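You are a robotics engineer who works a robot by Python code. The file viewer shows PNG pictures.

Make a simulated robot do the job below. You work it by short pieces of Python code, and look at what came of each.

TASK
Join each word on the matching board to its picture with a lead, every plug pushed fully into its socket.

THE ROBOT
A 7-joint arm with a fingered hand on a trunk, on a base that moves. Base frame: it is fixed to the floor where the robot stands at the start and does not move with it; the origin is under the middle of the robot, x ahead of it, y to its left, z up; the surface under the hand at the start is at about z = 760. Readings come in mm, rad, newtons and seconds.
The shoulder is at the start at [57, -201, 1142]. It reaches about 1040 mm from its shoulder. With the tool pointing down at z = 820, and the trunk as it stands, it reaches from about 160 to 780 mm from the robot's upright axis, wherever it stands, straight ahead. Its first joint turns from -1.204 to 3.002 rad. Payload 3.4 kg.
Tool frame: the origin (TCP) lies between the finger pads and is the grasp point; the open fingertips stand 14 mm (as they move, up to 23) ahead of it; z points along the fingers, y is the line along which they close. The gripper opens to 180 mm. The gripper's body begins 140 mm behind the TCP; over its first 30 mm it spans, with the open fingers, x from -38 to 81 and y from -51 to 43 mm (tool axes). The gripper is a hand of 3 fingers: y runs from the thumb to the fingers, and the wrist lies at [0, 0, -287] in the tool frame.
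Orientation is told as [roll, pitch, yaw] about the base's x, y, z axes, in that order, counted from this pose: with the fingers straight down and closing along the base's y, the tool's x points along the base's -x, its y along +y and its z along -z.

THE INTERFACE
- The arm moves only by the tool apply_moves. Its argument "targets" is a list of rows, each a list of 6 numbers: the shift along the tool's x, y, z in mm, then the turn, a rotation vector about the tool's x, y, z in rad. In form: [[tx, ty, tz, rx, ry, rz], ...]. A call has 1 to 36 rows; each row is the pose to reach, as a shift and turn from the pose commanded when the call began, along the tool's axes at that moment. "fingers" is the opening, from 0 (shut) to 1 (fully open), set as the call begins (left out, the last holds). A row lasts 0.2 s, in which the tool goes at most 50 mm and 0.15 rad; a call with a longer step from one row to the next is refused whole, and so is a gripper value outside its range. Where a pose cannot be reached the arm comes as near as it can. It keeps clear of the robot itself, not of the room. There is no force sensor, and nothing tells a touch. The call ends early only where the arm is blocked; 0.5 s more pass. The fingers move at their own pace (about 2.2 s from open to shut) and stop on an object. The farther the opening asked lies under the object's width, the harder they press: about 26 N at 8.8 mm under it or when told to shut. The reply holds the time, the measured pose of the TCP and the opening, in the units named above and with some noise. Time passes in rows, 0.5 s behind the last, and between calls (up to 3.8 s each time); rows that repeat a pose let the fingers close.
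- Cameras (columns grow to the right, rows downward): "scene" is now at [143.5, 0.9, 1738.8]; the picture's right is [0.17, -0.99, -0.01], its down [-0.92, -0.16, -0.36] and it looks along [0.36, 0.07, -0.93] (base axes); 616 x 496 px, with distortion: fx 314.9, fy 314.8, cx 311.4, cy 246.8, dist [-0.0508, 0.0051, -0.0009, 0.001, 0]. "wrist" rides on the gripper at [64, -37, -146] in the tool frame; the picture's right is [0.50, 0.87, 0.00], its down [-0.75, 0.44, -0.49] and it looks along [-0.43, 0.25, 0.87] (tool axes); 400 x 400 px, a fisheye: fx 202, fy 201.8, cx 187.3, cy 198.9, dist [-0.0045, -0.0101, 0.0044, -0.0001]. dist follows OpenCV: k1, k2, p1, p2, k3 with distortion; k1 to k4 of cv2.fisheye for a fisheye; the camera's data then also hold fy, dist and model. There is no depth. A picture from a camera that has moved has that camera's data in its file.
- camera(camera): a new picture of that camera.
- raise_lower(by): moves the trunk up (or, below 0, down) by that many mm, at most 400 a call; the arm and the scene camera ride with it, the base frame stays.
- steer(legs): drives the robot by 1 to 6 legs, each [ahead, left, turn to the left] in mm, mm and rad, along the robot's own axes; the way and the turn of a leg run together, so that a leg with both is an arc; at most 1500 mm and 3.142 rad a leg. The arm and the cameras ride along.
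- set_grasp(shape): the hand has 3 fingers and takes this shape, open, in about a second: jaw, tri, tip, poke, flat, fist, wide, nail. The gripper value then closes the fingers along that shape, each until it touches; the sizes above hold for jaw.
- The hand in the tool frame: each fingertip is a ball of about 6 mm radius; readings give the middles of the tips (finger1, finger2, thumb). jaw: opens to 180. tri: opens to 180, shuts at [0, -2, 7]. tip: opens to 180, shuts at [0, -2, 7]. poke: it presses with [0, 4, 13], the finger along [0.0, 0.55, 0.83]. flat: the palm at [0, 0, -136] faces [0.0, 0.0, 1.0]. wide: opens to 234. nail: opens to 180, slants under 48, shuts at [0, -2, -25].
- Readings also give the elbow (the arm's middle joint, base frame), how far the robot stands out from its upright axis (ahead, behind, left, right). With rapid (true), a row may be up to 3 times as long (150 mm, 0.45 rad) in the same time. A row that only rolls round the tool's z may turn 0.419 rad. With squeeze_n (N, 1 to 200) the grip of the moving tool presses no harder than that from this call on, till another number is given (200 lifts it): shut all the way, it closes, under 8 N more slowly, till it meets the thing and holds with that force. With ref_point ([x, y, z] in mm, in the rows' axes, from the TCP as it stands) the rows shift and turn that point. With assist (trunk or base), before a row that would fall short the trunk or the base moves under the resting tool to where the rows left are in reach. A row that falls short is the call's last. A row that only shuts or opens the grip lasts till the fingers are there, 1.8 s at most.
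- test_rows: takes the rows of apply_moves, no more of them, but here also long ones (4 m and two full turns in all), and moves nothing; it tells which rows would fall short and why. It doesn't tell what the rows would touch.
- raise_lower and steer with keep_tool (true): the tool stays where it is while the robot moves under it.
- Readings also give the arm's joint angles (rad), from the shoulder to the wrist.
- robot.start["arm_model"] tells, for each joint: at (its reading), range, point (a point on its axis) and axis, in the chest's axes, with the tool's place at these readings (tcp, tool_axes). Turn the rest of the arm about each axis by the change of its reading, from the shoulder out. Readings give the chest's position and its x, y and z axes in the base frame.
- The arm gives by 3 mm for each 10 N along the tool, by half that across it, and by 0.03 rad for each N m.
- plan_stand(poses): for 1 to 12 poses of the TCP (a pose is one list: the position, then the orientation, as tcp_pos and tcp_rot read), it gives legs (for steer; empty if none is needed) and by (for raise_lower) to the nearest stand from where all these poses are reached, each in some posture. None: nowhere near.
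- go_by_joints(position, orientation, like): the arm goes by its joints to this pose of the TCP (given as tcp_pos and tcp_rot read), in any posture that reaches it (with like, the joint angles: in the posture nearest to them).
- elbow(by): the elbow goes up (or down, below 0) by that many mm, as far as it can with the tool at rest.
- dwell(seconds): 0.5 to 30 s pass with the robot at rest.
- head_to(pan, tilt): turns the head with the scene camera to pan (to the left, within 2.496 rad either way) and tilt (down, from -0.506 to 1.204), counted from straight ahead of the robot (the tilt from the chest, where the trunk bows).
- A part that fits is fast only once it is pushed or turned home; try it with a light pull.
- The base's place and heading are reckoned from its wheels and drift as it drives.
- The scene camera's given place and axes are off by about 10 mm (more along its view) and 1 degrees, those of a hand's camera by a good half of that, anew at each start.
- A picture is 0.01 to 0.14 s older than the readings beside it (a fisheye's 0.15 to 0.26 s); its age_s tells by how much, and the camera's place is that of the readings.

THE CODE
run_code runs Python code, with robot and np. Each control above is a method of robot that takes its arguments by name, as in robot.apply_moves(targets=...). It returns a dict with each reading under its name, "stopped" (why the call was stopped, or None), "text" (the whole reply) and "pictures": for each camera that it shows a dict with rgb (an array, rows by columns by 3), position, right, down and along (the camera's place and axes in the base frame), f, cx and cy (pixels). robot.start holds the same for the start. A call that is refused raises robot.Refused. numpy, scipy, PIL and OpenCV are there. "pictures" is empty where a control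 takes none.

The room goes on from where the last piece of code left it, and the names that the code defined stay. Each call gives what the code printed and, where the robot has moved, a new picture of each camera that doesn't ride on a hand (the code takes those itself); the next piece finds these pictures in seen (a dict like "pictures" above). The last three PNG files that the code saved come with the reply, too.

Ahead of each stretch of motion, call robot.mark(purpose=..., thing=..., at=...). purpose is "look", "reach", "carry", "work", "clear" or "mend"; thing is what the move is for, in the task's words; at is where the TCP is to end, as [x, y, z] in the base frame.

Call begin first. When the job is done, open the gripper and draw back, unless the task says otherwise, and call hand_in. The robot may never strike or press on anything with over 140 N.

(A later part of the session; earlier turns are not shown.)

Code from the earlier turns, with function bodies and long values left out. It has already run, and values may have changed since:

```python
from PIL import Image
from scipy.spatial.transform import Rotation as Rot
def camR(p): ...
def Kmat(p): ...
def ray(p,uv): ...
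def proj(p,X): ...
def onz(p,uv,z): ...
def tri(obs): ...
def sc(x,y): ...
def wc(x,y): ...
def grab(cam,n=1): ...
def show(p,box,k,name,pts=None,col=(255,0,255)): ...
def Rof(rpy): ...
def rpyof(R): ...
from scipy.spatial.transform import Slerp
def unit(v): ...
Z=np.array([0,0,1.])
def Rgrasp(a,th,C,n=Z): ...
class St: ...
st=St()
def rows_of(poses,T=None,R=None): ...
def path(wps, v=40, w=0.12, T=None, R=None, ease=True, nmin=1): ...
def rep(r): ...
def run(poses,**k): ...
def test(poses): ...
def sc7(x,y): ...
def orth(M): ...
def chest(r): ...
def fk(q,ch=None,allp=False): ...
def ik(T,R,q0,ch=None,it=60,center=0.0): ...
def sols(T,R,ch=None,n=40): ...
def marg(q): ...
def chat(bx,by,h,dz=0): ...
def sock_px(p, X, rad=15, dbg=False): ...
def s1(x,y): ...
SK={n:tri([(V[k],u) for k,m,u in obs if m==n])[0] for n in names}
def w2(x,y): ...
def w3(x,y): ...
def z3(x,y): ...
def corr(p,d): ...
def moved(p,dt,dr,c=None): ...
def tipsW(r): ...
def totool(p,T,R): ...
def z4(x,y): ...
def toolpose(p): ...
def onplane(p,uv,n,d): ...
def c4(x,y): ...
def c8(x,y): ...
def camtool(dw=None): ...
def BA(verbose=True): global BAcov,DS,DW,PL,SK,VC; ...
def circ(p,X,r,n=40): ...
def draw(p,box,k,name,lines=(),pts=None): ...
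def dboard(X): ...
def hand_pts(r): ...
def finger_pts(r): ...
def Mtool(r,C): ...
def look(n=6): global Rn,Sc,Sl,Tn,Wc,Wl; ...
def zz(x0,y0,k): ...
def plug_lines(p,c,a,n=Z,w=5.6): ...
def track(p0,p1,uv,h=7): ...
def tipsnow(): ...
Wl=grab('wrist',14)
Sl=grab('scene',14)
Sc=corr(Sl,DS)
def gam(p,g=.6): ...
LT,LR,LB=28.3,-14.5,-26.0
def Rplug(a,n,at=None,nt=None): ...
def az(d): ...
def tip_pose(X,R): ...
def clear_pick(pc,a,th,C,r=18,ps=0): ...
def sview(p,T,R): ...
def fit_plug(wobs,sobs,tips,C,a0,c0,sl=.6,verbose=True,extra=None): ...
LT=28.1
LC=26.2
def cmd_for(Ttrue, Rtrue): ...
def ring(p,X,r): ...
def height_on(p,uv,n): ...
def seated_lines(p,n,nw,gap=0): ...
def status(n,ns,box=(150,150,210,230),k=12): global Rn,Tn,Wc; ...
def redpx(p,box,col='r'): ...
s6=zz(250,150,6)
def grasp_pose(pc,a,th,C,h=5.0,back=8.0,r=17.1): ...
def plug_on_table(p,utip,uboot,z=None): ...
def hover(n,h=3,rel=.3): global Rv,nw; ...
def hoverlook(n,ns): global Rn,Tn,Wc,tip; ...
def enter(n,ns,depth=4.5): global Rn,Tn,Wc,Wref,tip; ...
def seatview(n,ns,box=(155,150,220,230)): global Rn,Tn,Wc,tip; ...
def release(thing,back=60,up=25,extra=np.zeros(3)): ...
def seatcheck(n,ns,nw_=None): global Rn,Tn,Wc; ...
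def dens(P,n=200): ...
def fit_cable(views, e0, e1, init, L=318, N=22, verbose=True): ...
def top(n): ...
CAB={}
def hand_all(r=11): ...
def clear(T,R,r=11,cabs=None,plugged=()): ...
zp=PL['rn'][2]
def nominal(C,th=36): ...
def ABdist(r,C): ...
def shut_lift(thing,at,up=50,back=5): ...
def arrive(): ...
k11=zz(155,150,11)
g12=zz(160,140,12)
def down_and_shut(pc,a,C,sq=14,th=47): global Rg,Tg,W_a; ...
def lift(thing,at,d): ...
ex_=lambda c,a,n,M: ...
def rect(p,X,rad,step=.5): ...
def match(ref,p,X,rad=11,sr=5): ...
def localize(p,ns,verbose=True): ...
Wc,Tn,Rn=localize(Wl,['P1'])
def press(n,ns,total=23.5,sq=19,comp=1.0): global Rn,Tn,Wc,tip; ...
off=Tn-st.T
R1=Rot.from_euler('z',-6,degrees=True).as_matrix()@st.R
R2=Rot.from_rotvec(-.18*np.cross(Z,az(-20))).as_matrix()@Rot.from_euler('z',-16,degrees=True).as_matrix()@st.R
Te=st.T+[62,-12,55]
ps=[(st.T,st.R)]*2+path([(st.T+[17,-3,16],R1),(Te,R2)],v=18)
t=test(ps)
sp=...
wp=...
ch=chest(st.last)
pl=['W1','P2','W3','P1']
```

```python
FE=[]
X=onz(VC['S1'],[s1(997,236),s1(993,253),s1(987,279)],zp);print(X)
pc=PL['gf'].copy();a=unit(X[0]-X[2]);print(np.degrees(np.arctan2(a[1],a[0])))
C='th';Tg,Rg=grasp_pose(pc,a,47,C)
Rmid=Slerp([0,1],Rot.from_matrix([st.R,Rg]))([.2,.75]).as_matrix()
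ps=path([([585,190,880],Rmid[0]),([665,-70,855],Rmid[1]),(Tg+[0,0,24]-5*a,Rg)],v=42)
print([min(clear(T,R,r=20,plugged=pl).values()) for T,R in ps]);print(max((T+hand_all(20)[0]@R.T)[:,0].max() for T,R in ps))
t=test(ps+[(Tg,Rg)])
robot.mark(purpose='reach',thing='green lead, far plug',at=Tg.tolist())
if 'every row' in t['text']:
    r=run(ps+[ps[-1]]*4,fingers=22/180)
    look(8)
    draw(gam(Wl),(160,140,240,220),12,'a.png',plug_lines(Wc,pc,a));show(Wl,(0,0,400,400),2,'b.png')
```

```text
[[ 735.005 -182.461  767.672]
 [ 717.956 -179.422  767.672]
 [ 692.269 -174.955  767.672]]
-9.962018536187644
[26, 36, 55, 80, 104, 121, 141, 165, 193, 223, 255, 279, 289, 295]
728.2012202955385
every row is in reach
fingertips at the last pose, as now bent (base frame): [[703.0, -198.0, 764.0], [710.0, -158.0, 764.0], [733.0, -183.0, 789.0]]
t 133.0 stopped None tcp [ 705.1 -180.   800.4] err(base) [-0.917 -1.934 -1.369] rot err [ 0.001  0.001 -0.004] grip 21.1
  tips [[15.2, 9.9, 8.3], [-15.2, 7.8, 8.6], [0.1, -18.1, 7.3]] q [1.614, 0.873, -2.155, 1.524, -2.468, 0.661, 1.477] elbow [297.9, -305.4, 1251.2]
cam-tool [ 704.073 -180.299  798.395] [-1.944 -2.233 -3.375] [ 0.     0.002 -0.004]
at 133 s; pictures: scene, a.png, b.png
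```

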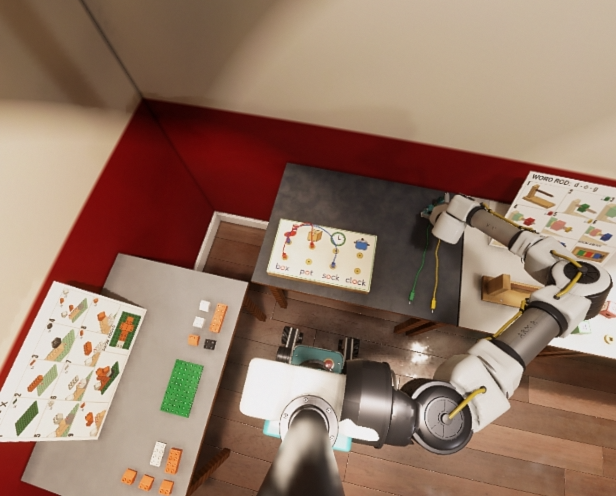

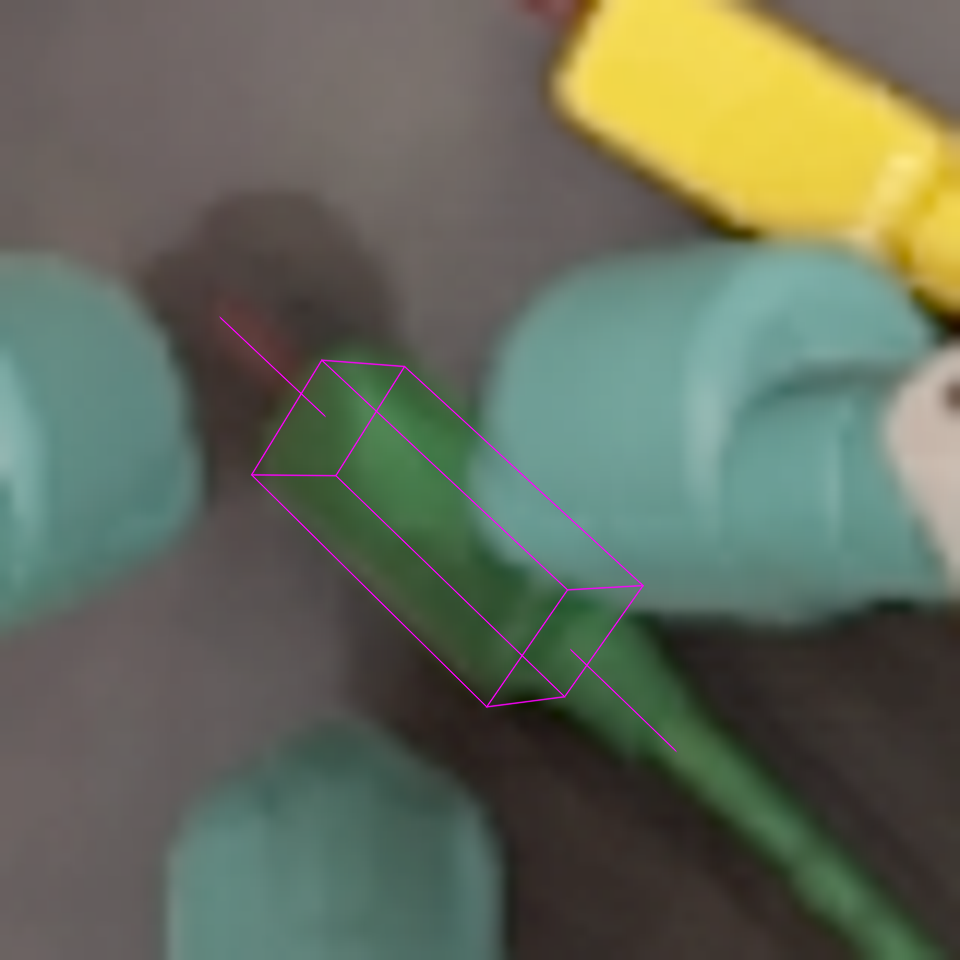

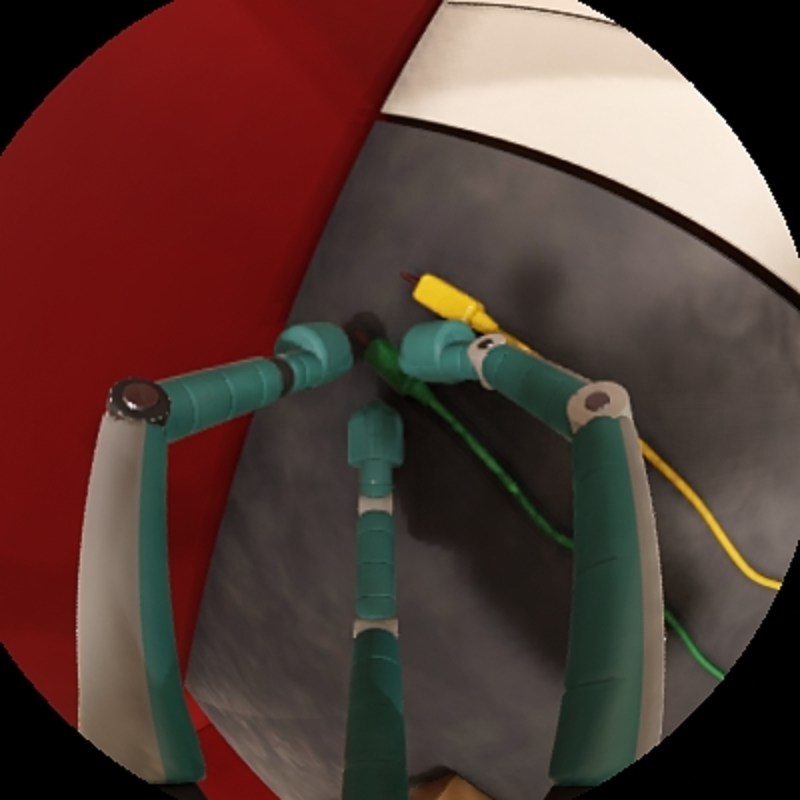

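```python
Wc=moved(Wc,np.array([.4,.1,.9]),np.zeros(3))
pc,a=plug_on_table(Wc,g12(218,298),g12(668,742))
r=down_and_shut(pc,a,C)
```

```text
plug [ 720.181 -180.588  767.672] az -11.1 len 54.8
t 134.7 stopped None tcp [ 713.3 -177.7  777.7] err(base) [ 0.8    1.383 -0.069] rot err [0.001 0.003 0.001] grip 21.3
  tips [[14.5, 8.6, 6.5], [-14.7, 8.3, 7.4], [0.1, -18.1, 7.3]] q [1.555, 0.833, -2.129, 1.456, -2.487, 0.649, 1.501] elbow [306.0, -294.1, 1230.3]
cam-tool [ 712.615 -179.205  777.38 ] [ 0.115 -0.122 -0.389] [0.002 0.004 0.   ]
t 136.9 stopped None tcp [ 712.4 -179.1  778.5] err(base) [-0.1   -0.017  1.731] rot err [ 0.003  0.002 -0.001] grip 9.2
  tips [[10.0, 4.6, 7.2], [-10.5, 4.1, 7.0], [0.1, -5.6, 5.7]] q [1.552, 0.836, -2.126, 1.461, -2.496, 0.651, 1.508] elbow [303.2, -296.1, 1233.0]
AB 20.507071950914884
cam-tool [ 712.767 -178.3    777.919] [0.267 0.784 1.149] [ 0.001 -0.001 -0.001]
[[ 712.355 -188.4      7.832]
 [ 716.548 -168.333    8.345]
 [ 720.58  -179.943   15.902]] [[ 10.809   4.122   6.779]
 [-10.568   4.205   6.702]
 [  0.631  -4.41    5.164]]
at 137 s; pictures: scene, a.png
```

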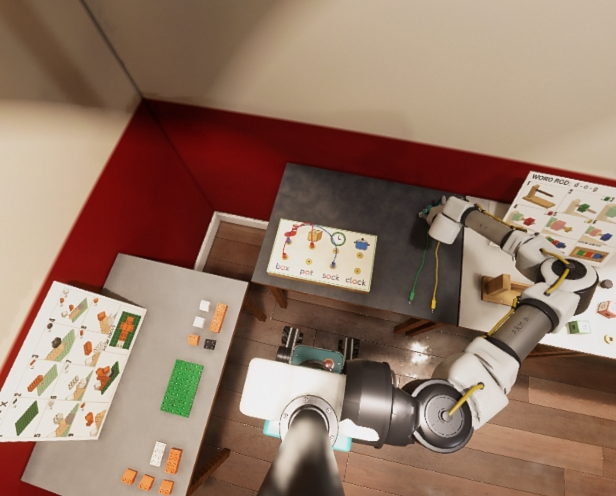

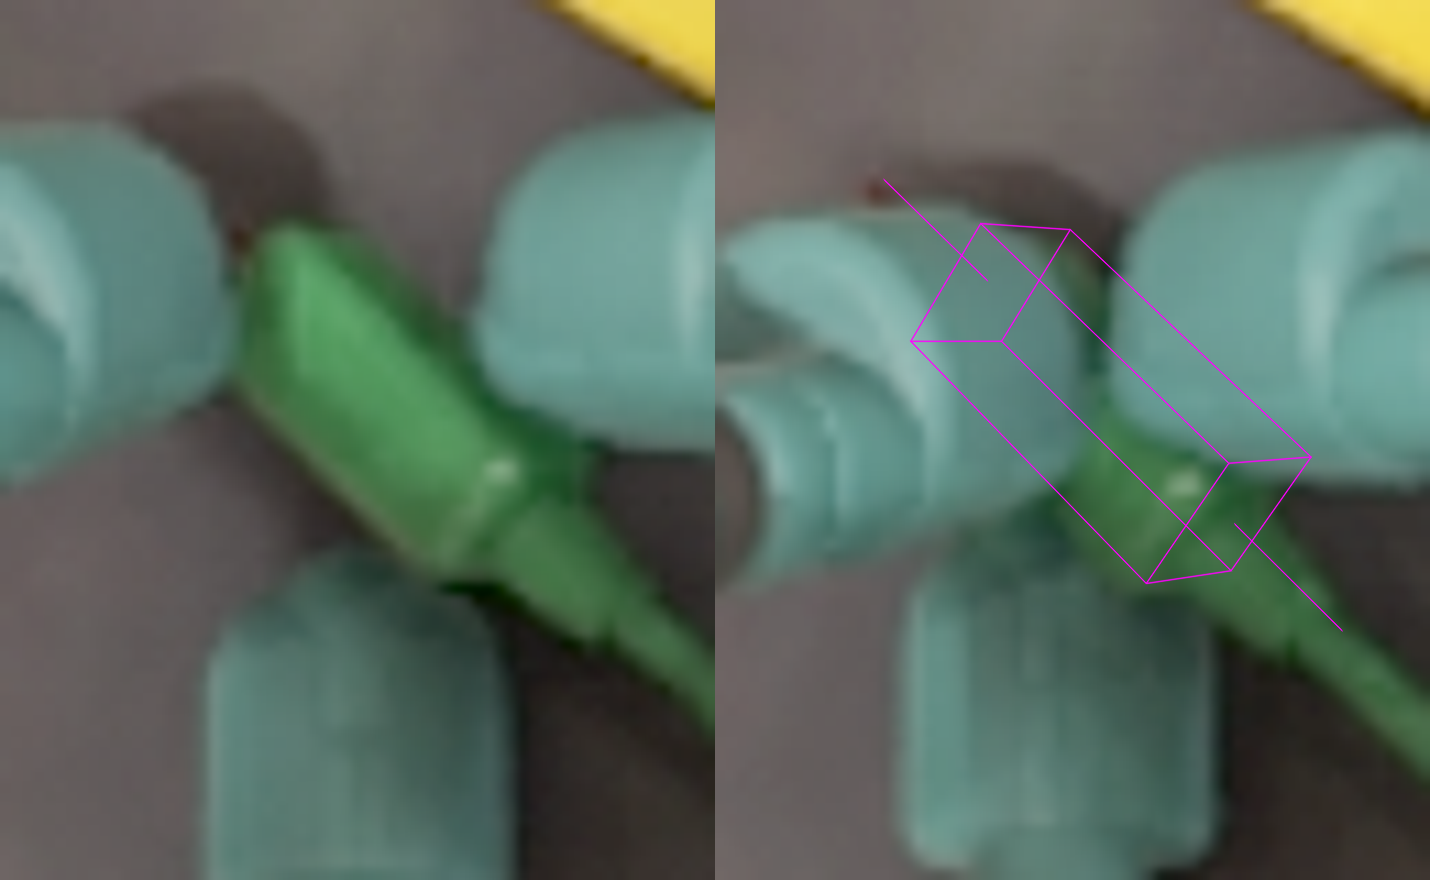

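```python
import types
names=[k for k,v in globals().items() if isinstance(v,types.FunctionType)]
r=lift('green lead, first plug to the picture of the clock', SK['P3']+[0,0,40], np.array([-15,25,60.]))
pc_t,pa_t,pn_t=nominal(C,40)
Image.fromarray(np.hstack([show(gam(Wl),(150,150,225,230),12,None),draw(gam(Wl),(150,150,225,230),12,None,plug_lines(camtool(),pc_t,pa_t,pn_t))])).save('a.png')
```

```text
t 139.4 stopped None tcp [ 697.4 -154.3  836.3] err(base) [-0.1   -0.217 -0.469] rot err [ 0.003  0.006 -0.001] grip 6.3
  tips [[9.1, 5.5, 6.9], [-10.1, 5.9, 6.7], [0.1, -2.9, 4.4]] q [1.663, 0.881, -2.126, 1.621, -2.436, 0.771, 1.478] elbow [292.8, -307.4, 1267.6]
AB 19.20520762709948
cam-tool [ 696.536 -155.823  834.636] [-0.964 -1.74  -2.134] [ 0.003  0.006 -0.   ]
[[10.02   5.663  6.71 ]
 [-9.202  6.863  6.958]
 [ 0.823 -3.01   5.226]]
at 139 s; pictures: scene, a.png
```

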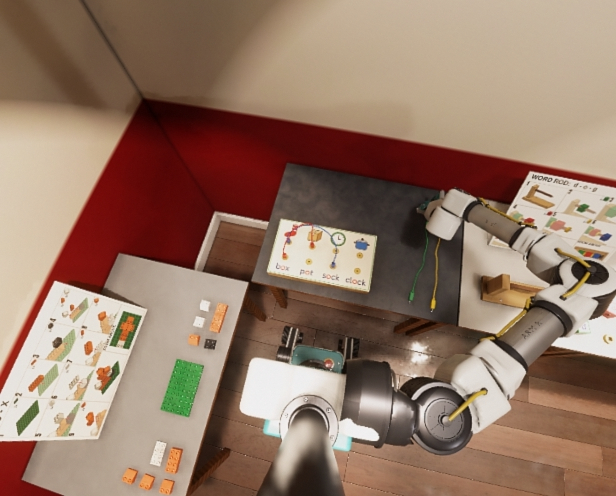

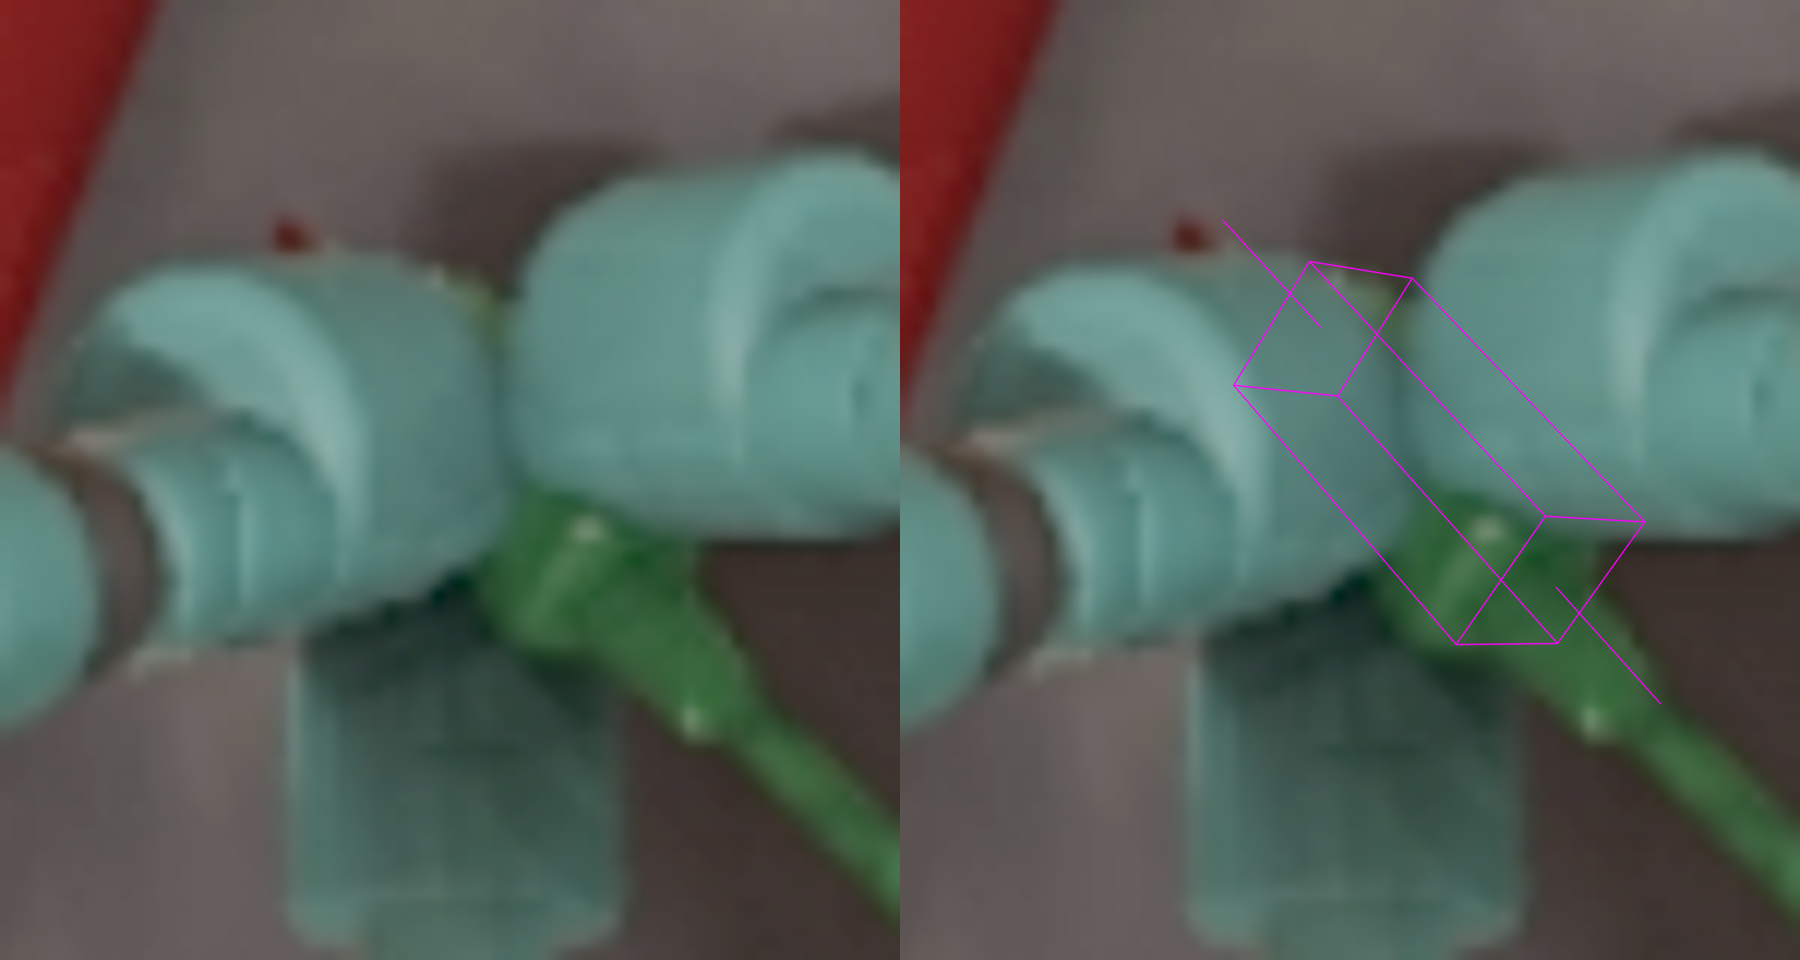

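```python
k12=zz(150,150,12)
tp=(np.array(r['fingertips'])+tipsnow())/2
pc_t,pa_t,pn_t=fit_plug([(LC,k12(291,238),.4),(LB,k12(733,722),.5)],[],tp,C,pa_t,pc_t,extra=ex_)
Image.fromarray(np.hstack([show(gam(Wl),(150,150,225,230),12,None),draw(gam(Wl),(150,150,225,230),12,None,plug_lines(camtool(),pc_t,pa_t,pn_t))])).save('a.png')
show(Wl,(0,0,400,400),3,'b.png');show(Sl,(250,150,500,330),6,'c.png')
for A in (-20,-35,-50,-65):
    Rv=Rplug(-Z,az(A));T,R=tip_pose(SK['P3']+[0,0,-13],Rv)
    print(A,T.round(),clear(T,R,plugged=pl))
```

```text
c [-0.563  3.055 12.628] a [ 0.005 -0.672  0.741] theta 42.2 skew 1.8 tip [ -0.418 -15.824  33.44 ] sd [0.503 0.467 0.975] res [ 0.   0.2 -0.1  0.3 -0.3 -1.   0.3 -1.4]
pinch along,up -6.3 1.7 C along,up -1.7 9.7 AB 19.2
-20 [475. 165. 822.] {'r': 55, 'b': 38, 'W1': 153, 'P2': 51, 'W3': 39, 'P1': 134}
-35 [473. 162. 822.] {'r': 63, 'b': 42, 'W1': 156, 'P2': 57, 'W3': 34, 'P1': 141}
-50 [471. 161. 822.] {'r': 68, 'b': 36, 'W1': 160, 'P2': 60, 'W3': 30, 'P1': 146}
-65 [469. 159. 822.] {'r': 72, 'b': 28, 'W1': 164, 'P2': 64, 'W3': 27, 'P1': 150}
at 139 s; pictures: scene, a.png, b.png, c.png
```

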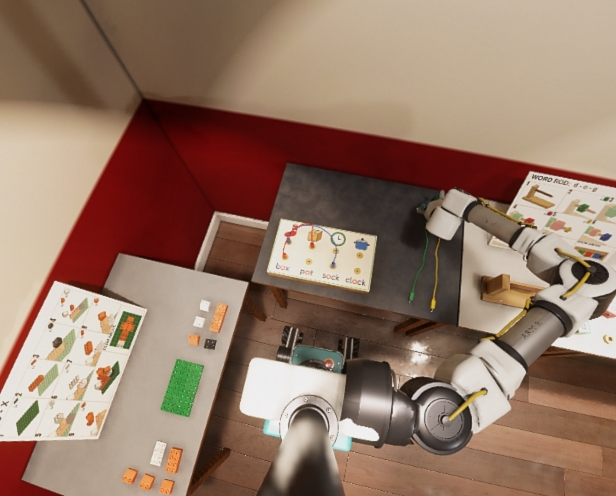

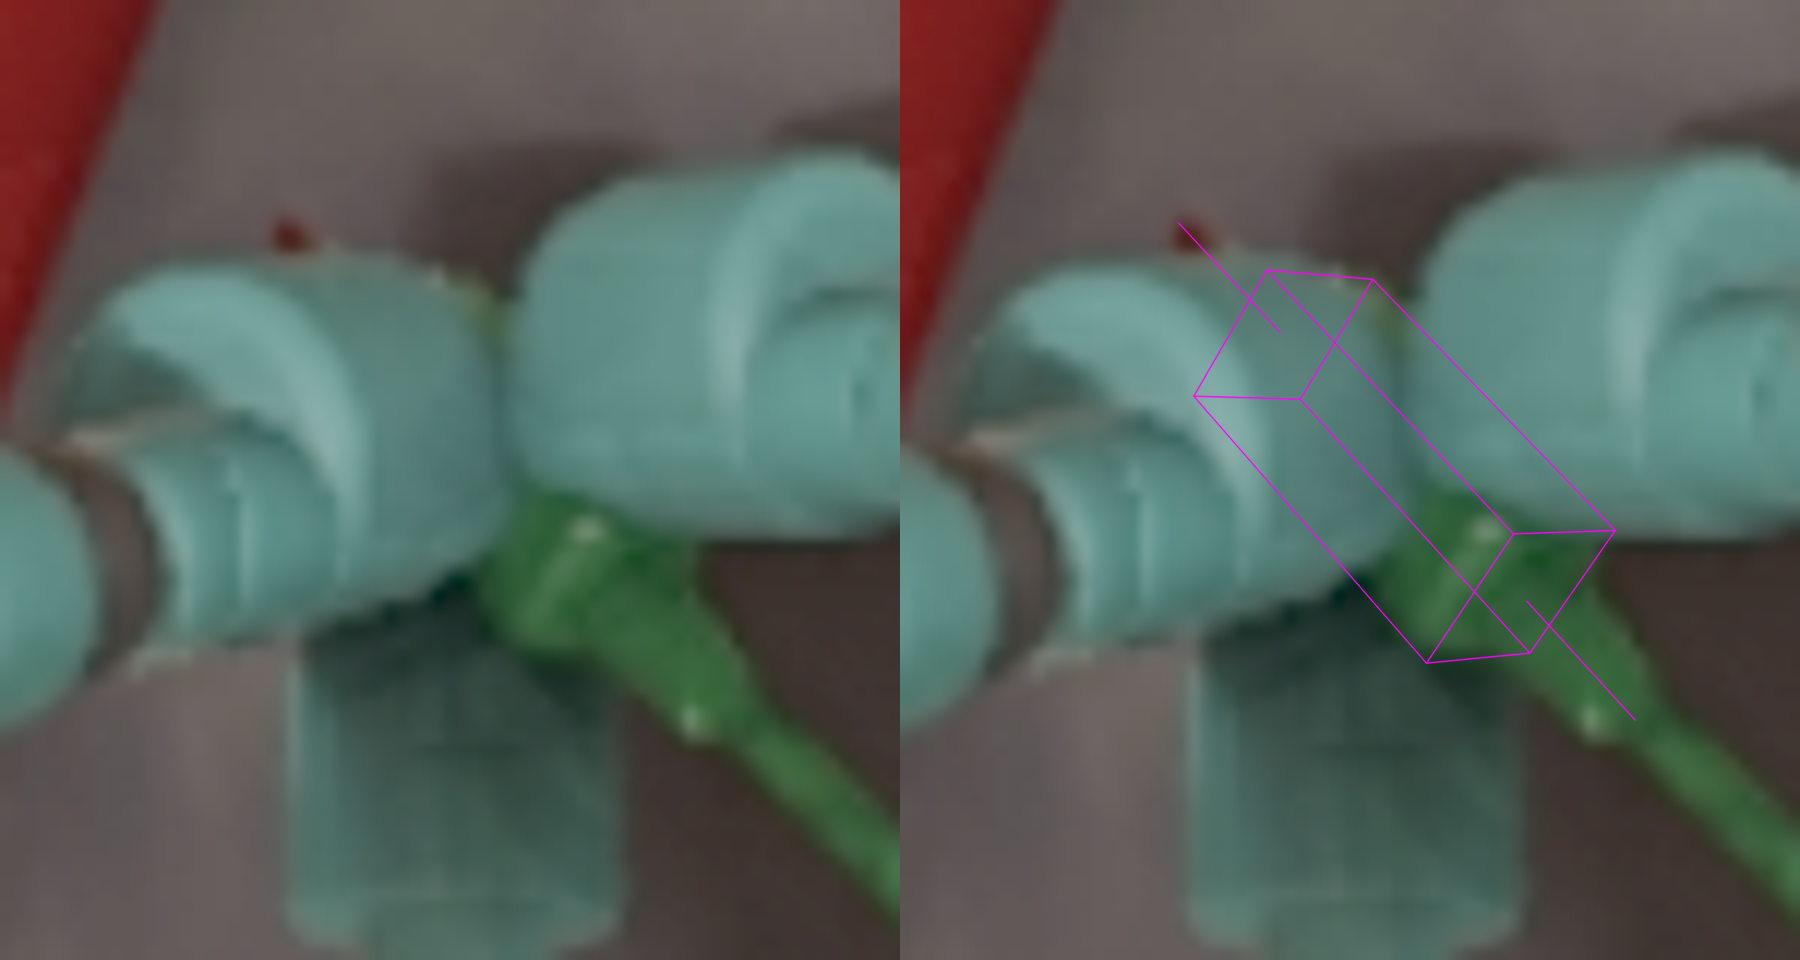

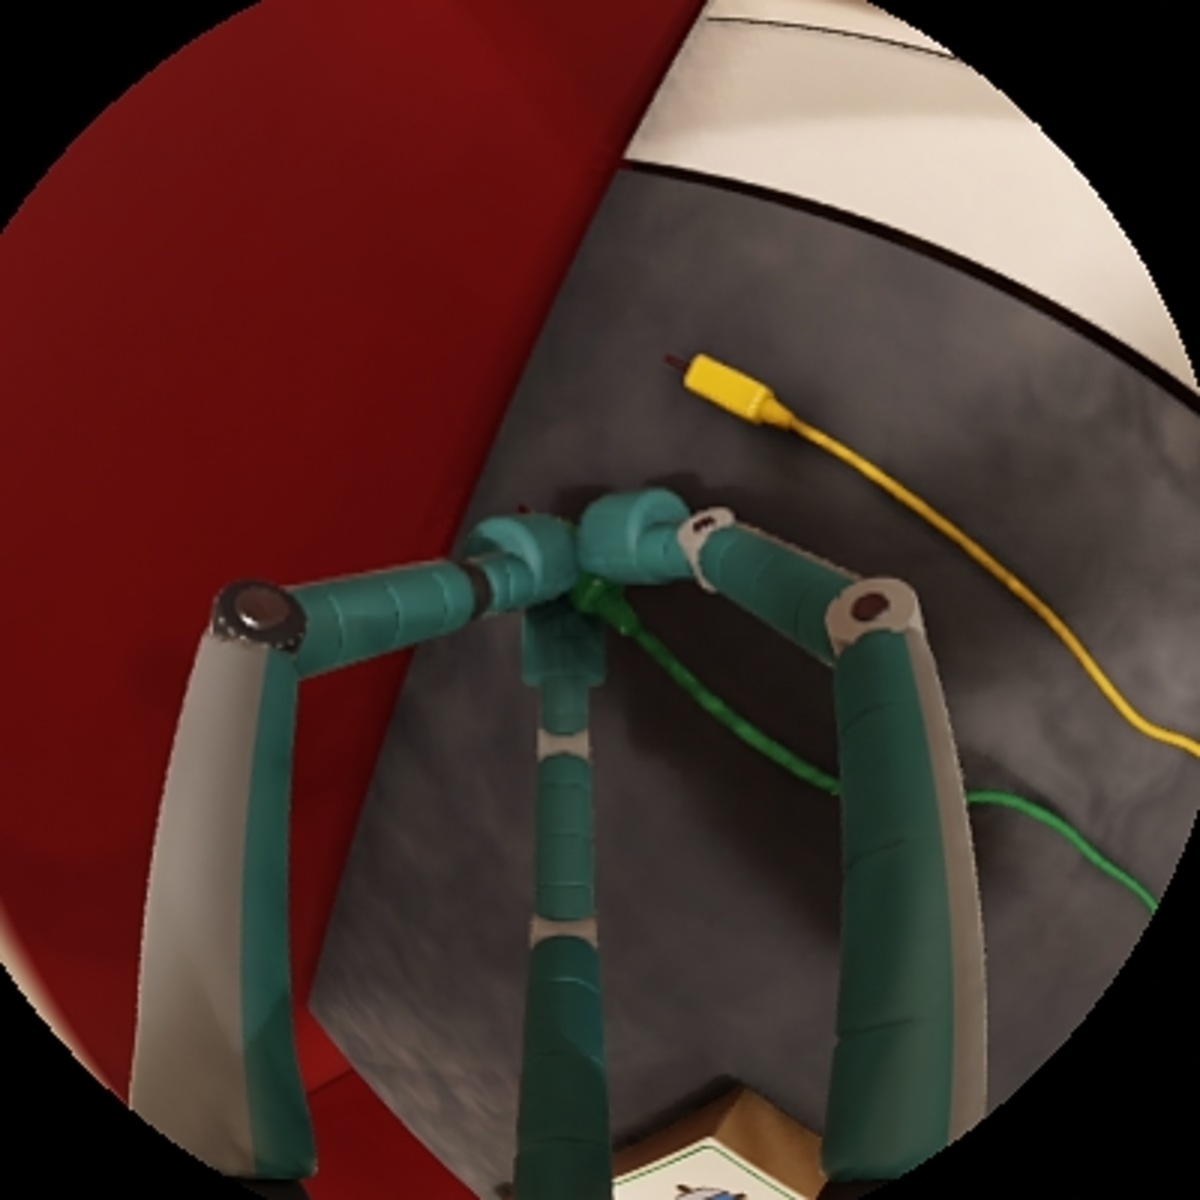

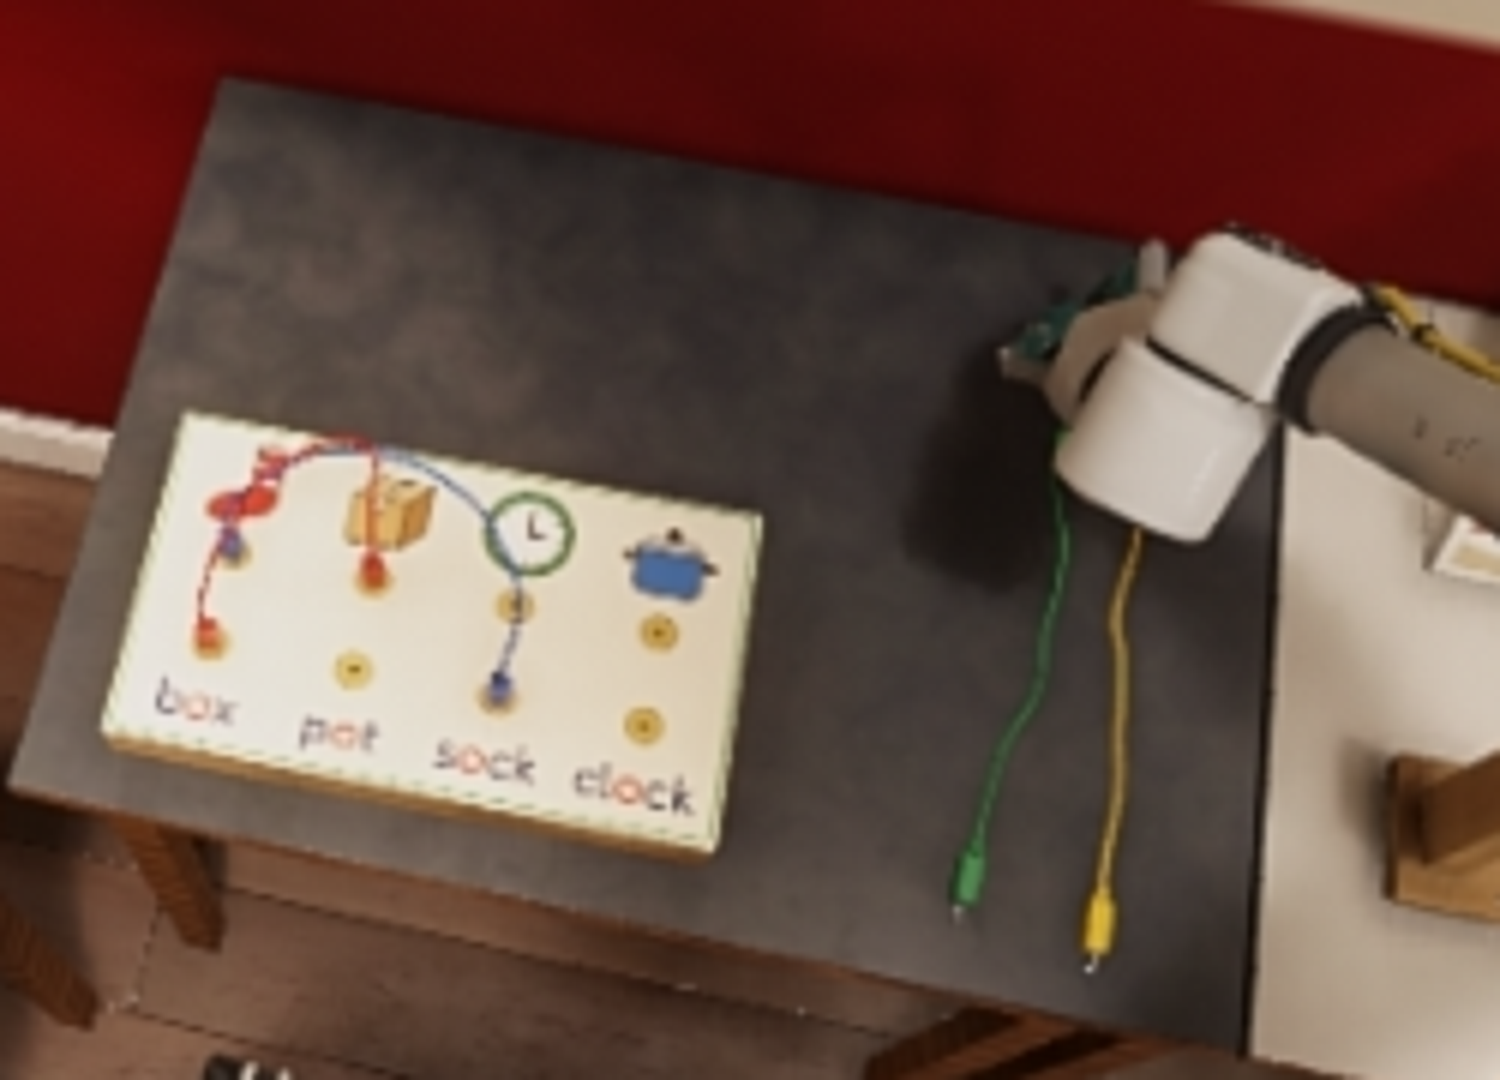

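```python
Rv=Rplug(-Z,az(-35))
sl_=Slerp([0,1],Rot.from_matrix(np.array([st.R,Rv])))
print('tip now',st.T+st.R@(pc_t+LT*pa_t))
wps=[tip_pose((660,-20,845),sl_(.45).as_matrix()),tip_pose((560,115,840),sl_(.9).as_matrix()),tip_pose(SK['P3']+[22,-8,22],Rv),tip_pose(SK['P3']+[0,0,18],Rv)]
ps=path(wps,v=32,w=.1)
print(len(ps))
for T,R in ps: print(T.round(),(T+R@(pc_t+LT*pa_t)).round(),clear(T,R,plugged=pl), round(float((T+hand_all()[0]@R.T)[:,0].max())))
t=test(ps)
```

```text
tip now [ 731.318 -160.283  823.105]
19
[ 694. -144.  841.] [ 727. -150.  826.] {'r': 337, 'b': 283, 'W1': 459, 'P2': 364, 'W3': 319, 'P1': 441} 710
[ 688. -125.  849.] [ 719. -131.  831.] {'r': 332, 'b': 281, 'W1': 451, 'P2': 348, 'W3': 316, 'P1': 424} 704
[ 681. -105.  857.] [ 710. -111.  836.] {'r': 325, 'b': 274, 'W1': 436, 'P2': 334, 'W3': 304, 'P1': 409} 700
[673. -86. 864.] [701. -92. 840.] {'r': 307, 'b': 259, 'W1': 422, 'P2': 320, 'W3': 294, 'P1': 394} 696
[665. -67. 869.] [691. -73. 843.] {'r': 291, 'b': 245, 'W1': 408, 'P2': 308, 'W3': 286, 'P1': 380} 692
[657. -48. 874.] [680. -53. 845.] {'r': 276, 'b': 233, 'W1': 396, 'P2': 296, 'W3': 278, 'P1': 367} 690
[648. -30. 876.] [669. -34. 846.] {'r': 262, 'b': 221, 'W1': 384, 'P2': 285, 'W3': 270, 'P1': 354} 688
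[639. -11. 877.] [657. -15. 845.] {'r': 248, 'b': 209, 'W1': 371, 'P2': 273, 'W3': 261, 'P1': 341} 685
[631.   7. 877.] [645.   4. 843.] {'r': 234, 'b': 199, 'W1': 359, 'P2': 259, 'W3': 249, 'P1': 328} 682
[622.  25. 877.] [634.  23. 842.] {'r': 222, 'b': 188, 'W1': 345, 'P2': 244, 'W3': 234, 'P1': 313} 678
[613.  42. 877.] [621.  41. 841.] {'r': 210, 'b': 176, 'W1': 328, 'P2': 227, 'W3': 218, 'P1': 296} 673
[603.  60. 877.] [608.  60. 840.] {'r': 196, 'b': 161, 'W1': 310, 'P2': 208, 'W3': 201, 'P1': 279} 669
[591.  77. 877.] [594.  79. 840.] {'r': 179, 'b': 146, 'W1': 290, 'P2': 188, 'W3': 183, 'P1': 259} 679
[578.  94. 877.] [578.  97. 840.] {'r': 161, 'b': 126, 'W1': 270, 'P2': 168, 'W3': 163, 'P1': 239} 686
[563. 111. 877.] [560. 115. 840.] {'r': 140, 'b': 106, 'W1': 248, 'P2': 147, 'W3': 143, 'P1': 218} 690
[542. 128. 872.] [537. 133. 836.] {'r': 116, 'b': 82, 'W1': 222, 'P2': 121, 'W3': 116, 'P1': 194} 680
[515. 144. 863.] [508. 151. 827.] {'r': 91, 'b': 57, 'W1': 193, 'P2': 91, 'W3': 84, 'P1': 169} 662
[488. 158. 856.] [479. 164. 820.] {'r': 70, 'b': 37, 'W1': 168, 'P2': 68, 'W3': 53, 'P1': 150} 641
[473. 162. 853.] [465. 169. 818.] {'r': 61, 'b': 27, 'W1': 157, 'P2': 59, 'W3': 38, 'P1': 144} 627
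every row is in reach
fingertips at the last pose, as now bent (base frame): [[461.0, 160.0, 851.0], [472.0, 176.0, 852.0], [472.0, 163.0, 847.0]]
at 139 s; pictures: scene
```

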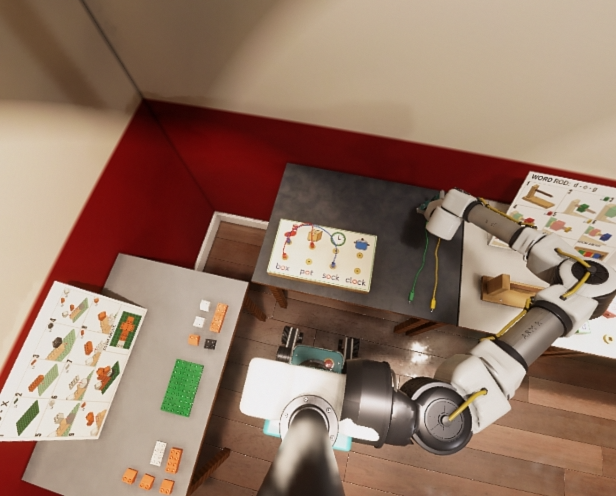

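```python
r=run(ps+[ps[-1]]*4);print('AB',ABdist(r,C));arrive()
```

```text
t 144.1 stopped None tcp [471.6 160.  851.6] err(base) [-1.64  -2.447 -1.477] rot err [ 0.003 -0.002  0.001] grip 6.5
  tips [[9.1, 5.5, 6.9], [-10.1, 5.9, 6.7], [0.1, -2.9, 4.4]] q [1.391, 0.494, -1.881, 1.162, -0.855, 1.384, 1.1] elbow [369.5, -184.1, 1183.0]
AB 19.20520762709948
cam-tool [470.446 160.529 852.526] [-2.794 -1.918 -0.552] [ 0.003 -0.    -0.   ]
at 144 s; pictures: scene, a.png, c.png, b.png
```

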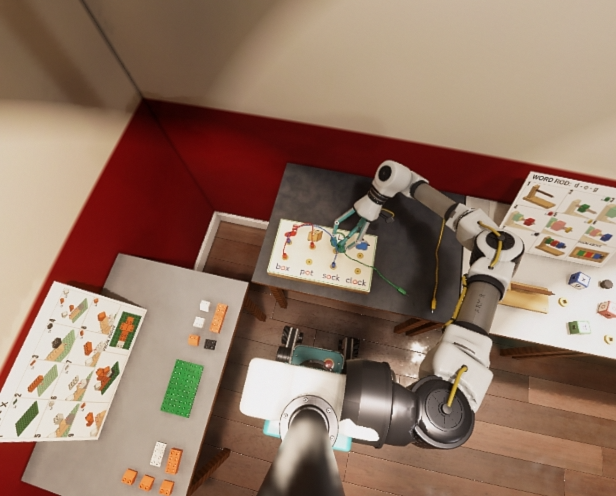

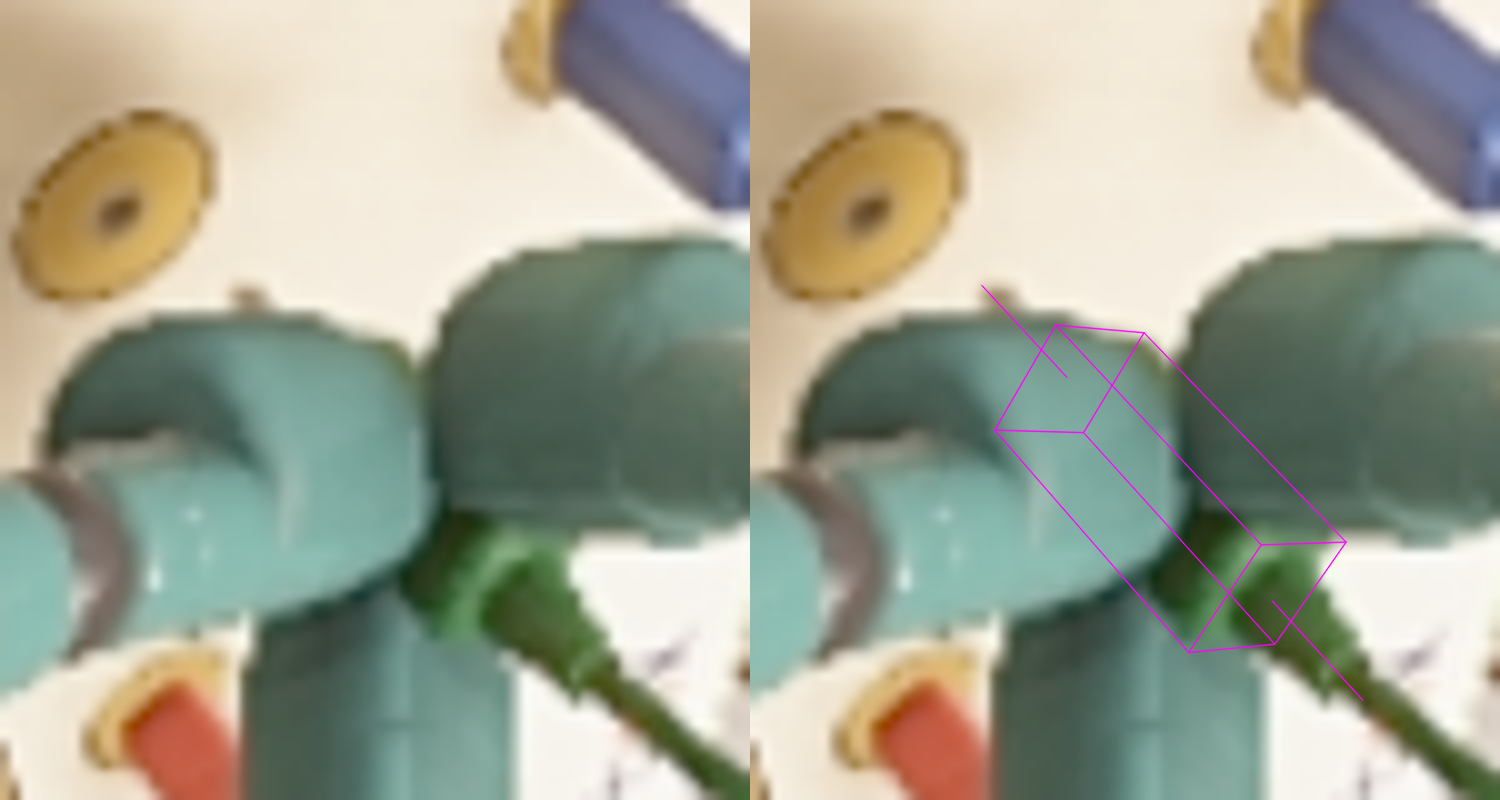

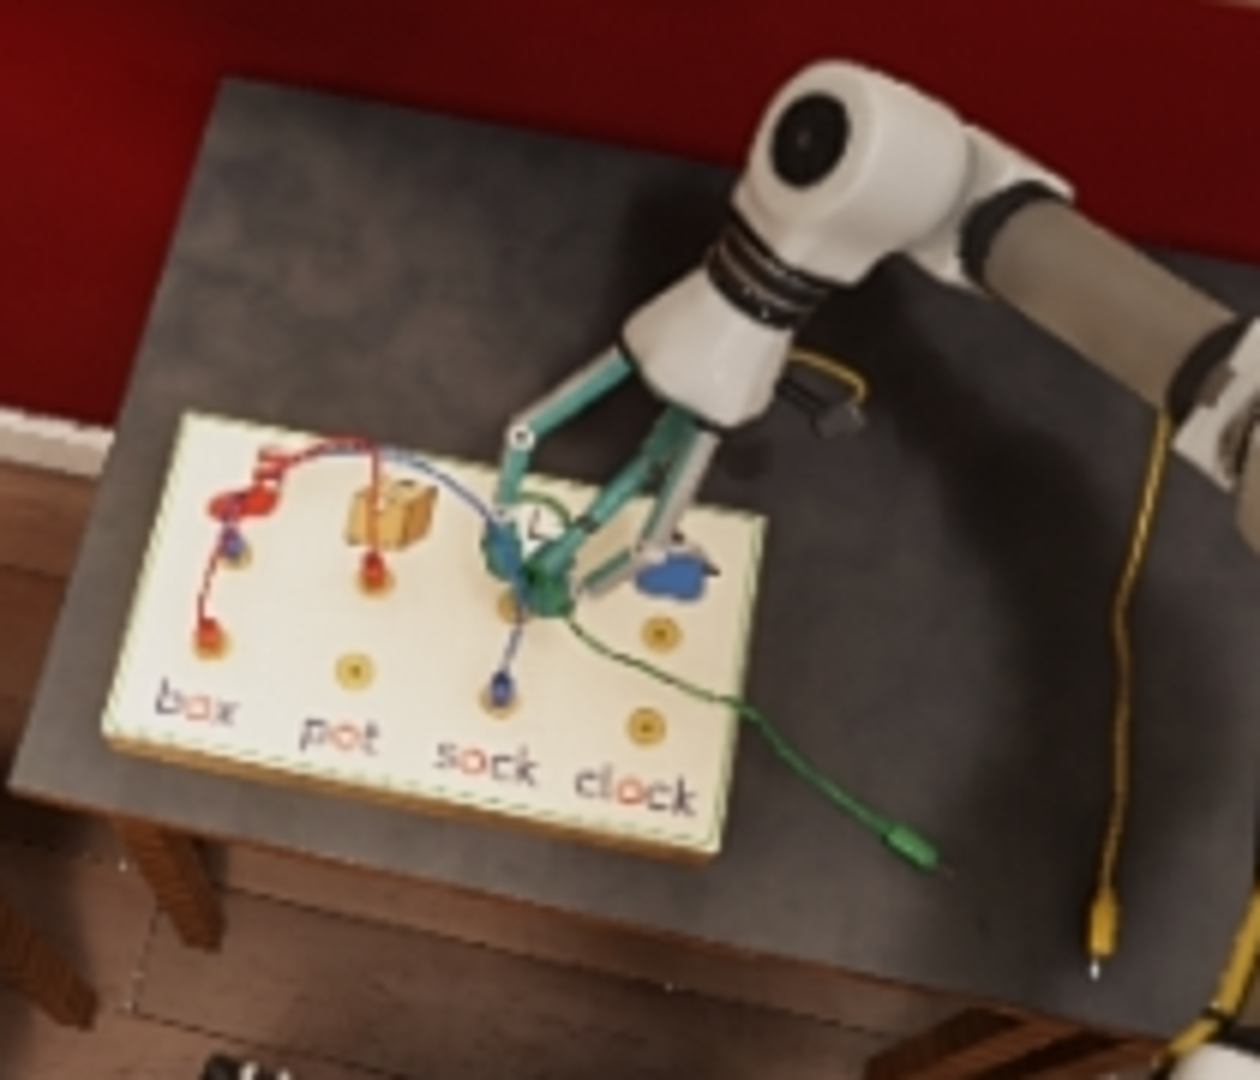

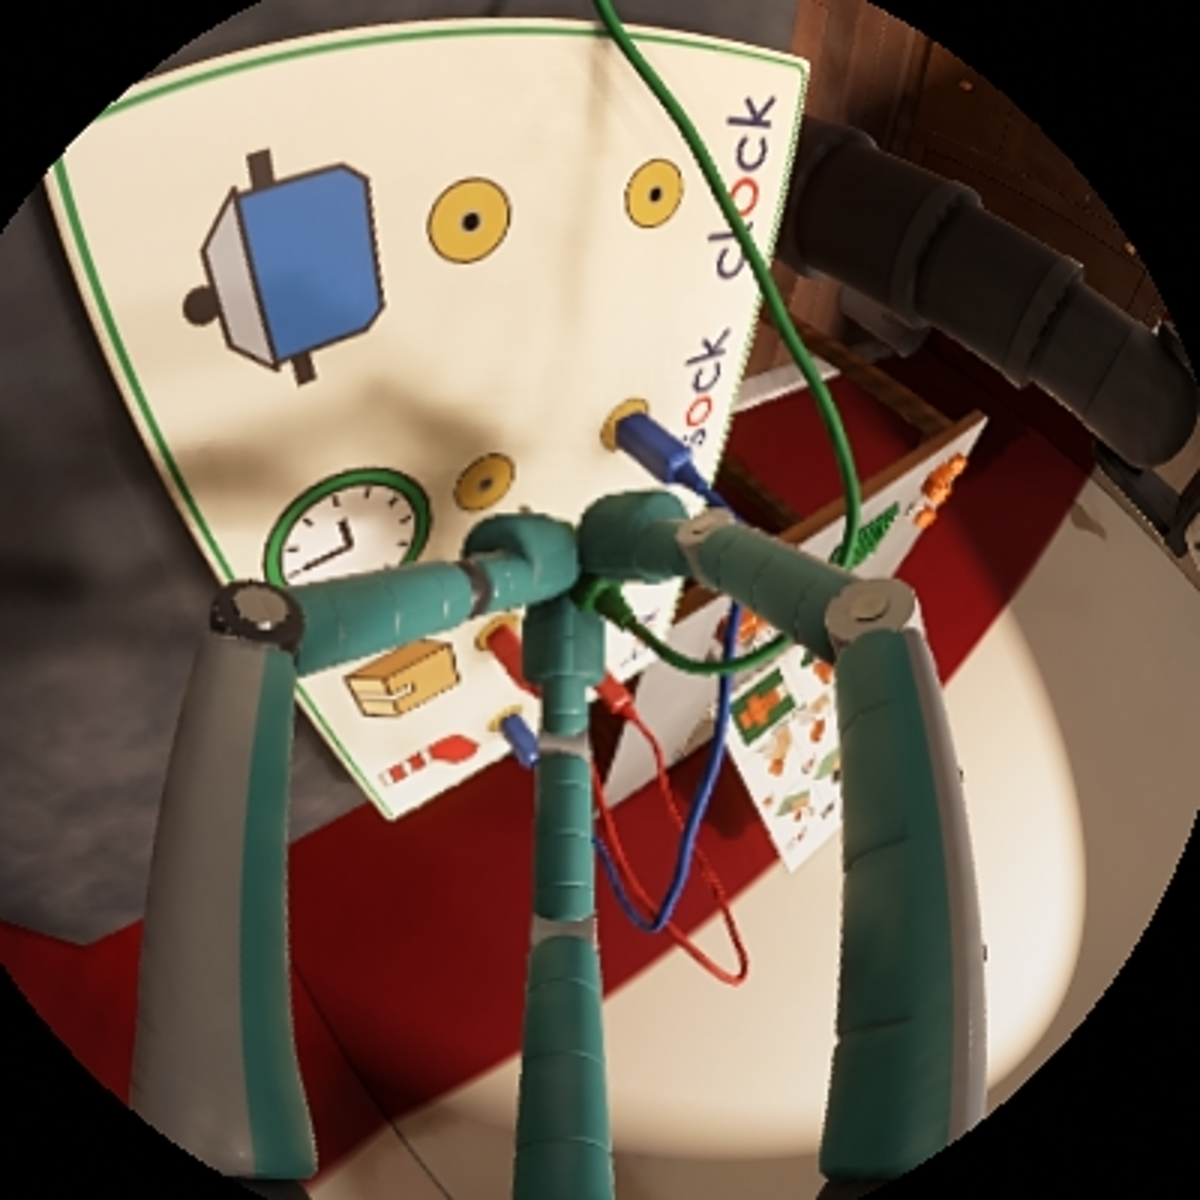

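```python
k10=zz(150,140,10)
ns=['P3','P4','W4'];FE=[]
Wc,Tn,Rn=localize(Wl,ns);print(Tn-st.T)
tp=(np.array(r['fingertips'])+tipsnow())/2
pc_t,pa_t,pn_t=fit_plug([(LC,k10(251,302),.4),(LB,k10(600,684),.5)],[],tp,C,pa_t,pc_t,extra=ex_)
print('tip',Tn+Rn@(pc_t+LT*pa_t)-SK['P3'],'axis',Rn@pa_t)
box=(160,160,220,220)
Image.fromarray(np.hstack([show(gam(Wl),box,14,None),draw(gam(Wl),box,14,None,plug_lines(camtool(),pc_t,pa_t,pn_t)+[circ(camtool(),pc_t+LC*pa_t,1.9)])])).save('a.png')
```

```text
loc [ 0.285 -0.571 -0.465  0.001 -0.     0.001] [ 0.15  0.01 -0.1  -0.06 -0.02  0.05]
[-2.508 -2.49  -1.016]
c [-0.877  3.022 14.47 ] a [-0.024 -0.624  0.781] theta 38.6 skew 0.5 tip [ -1.56  -14.512  36.418] sd [0.517 0.467 1.033] res [-0.   0.1 -0.1  0.2 -0.2 -0.5  0.1 -0.7]
pinch along,up -7.5 2.7 C along,up -3.7 10.7 AB 19.3
tip [-4.19   0.359 15.701] axis [-0.032  0.065 -0.997]
at 144 s; pictures: scene, a.png
```

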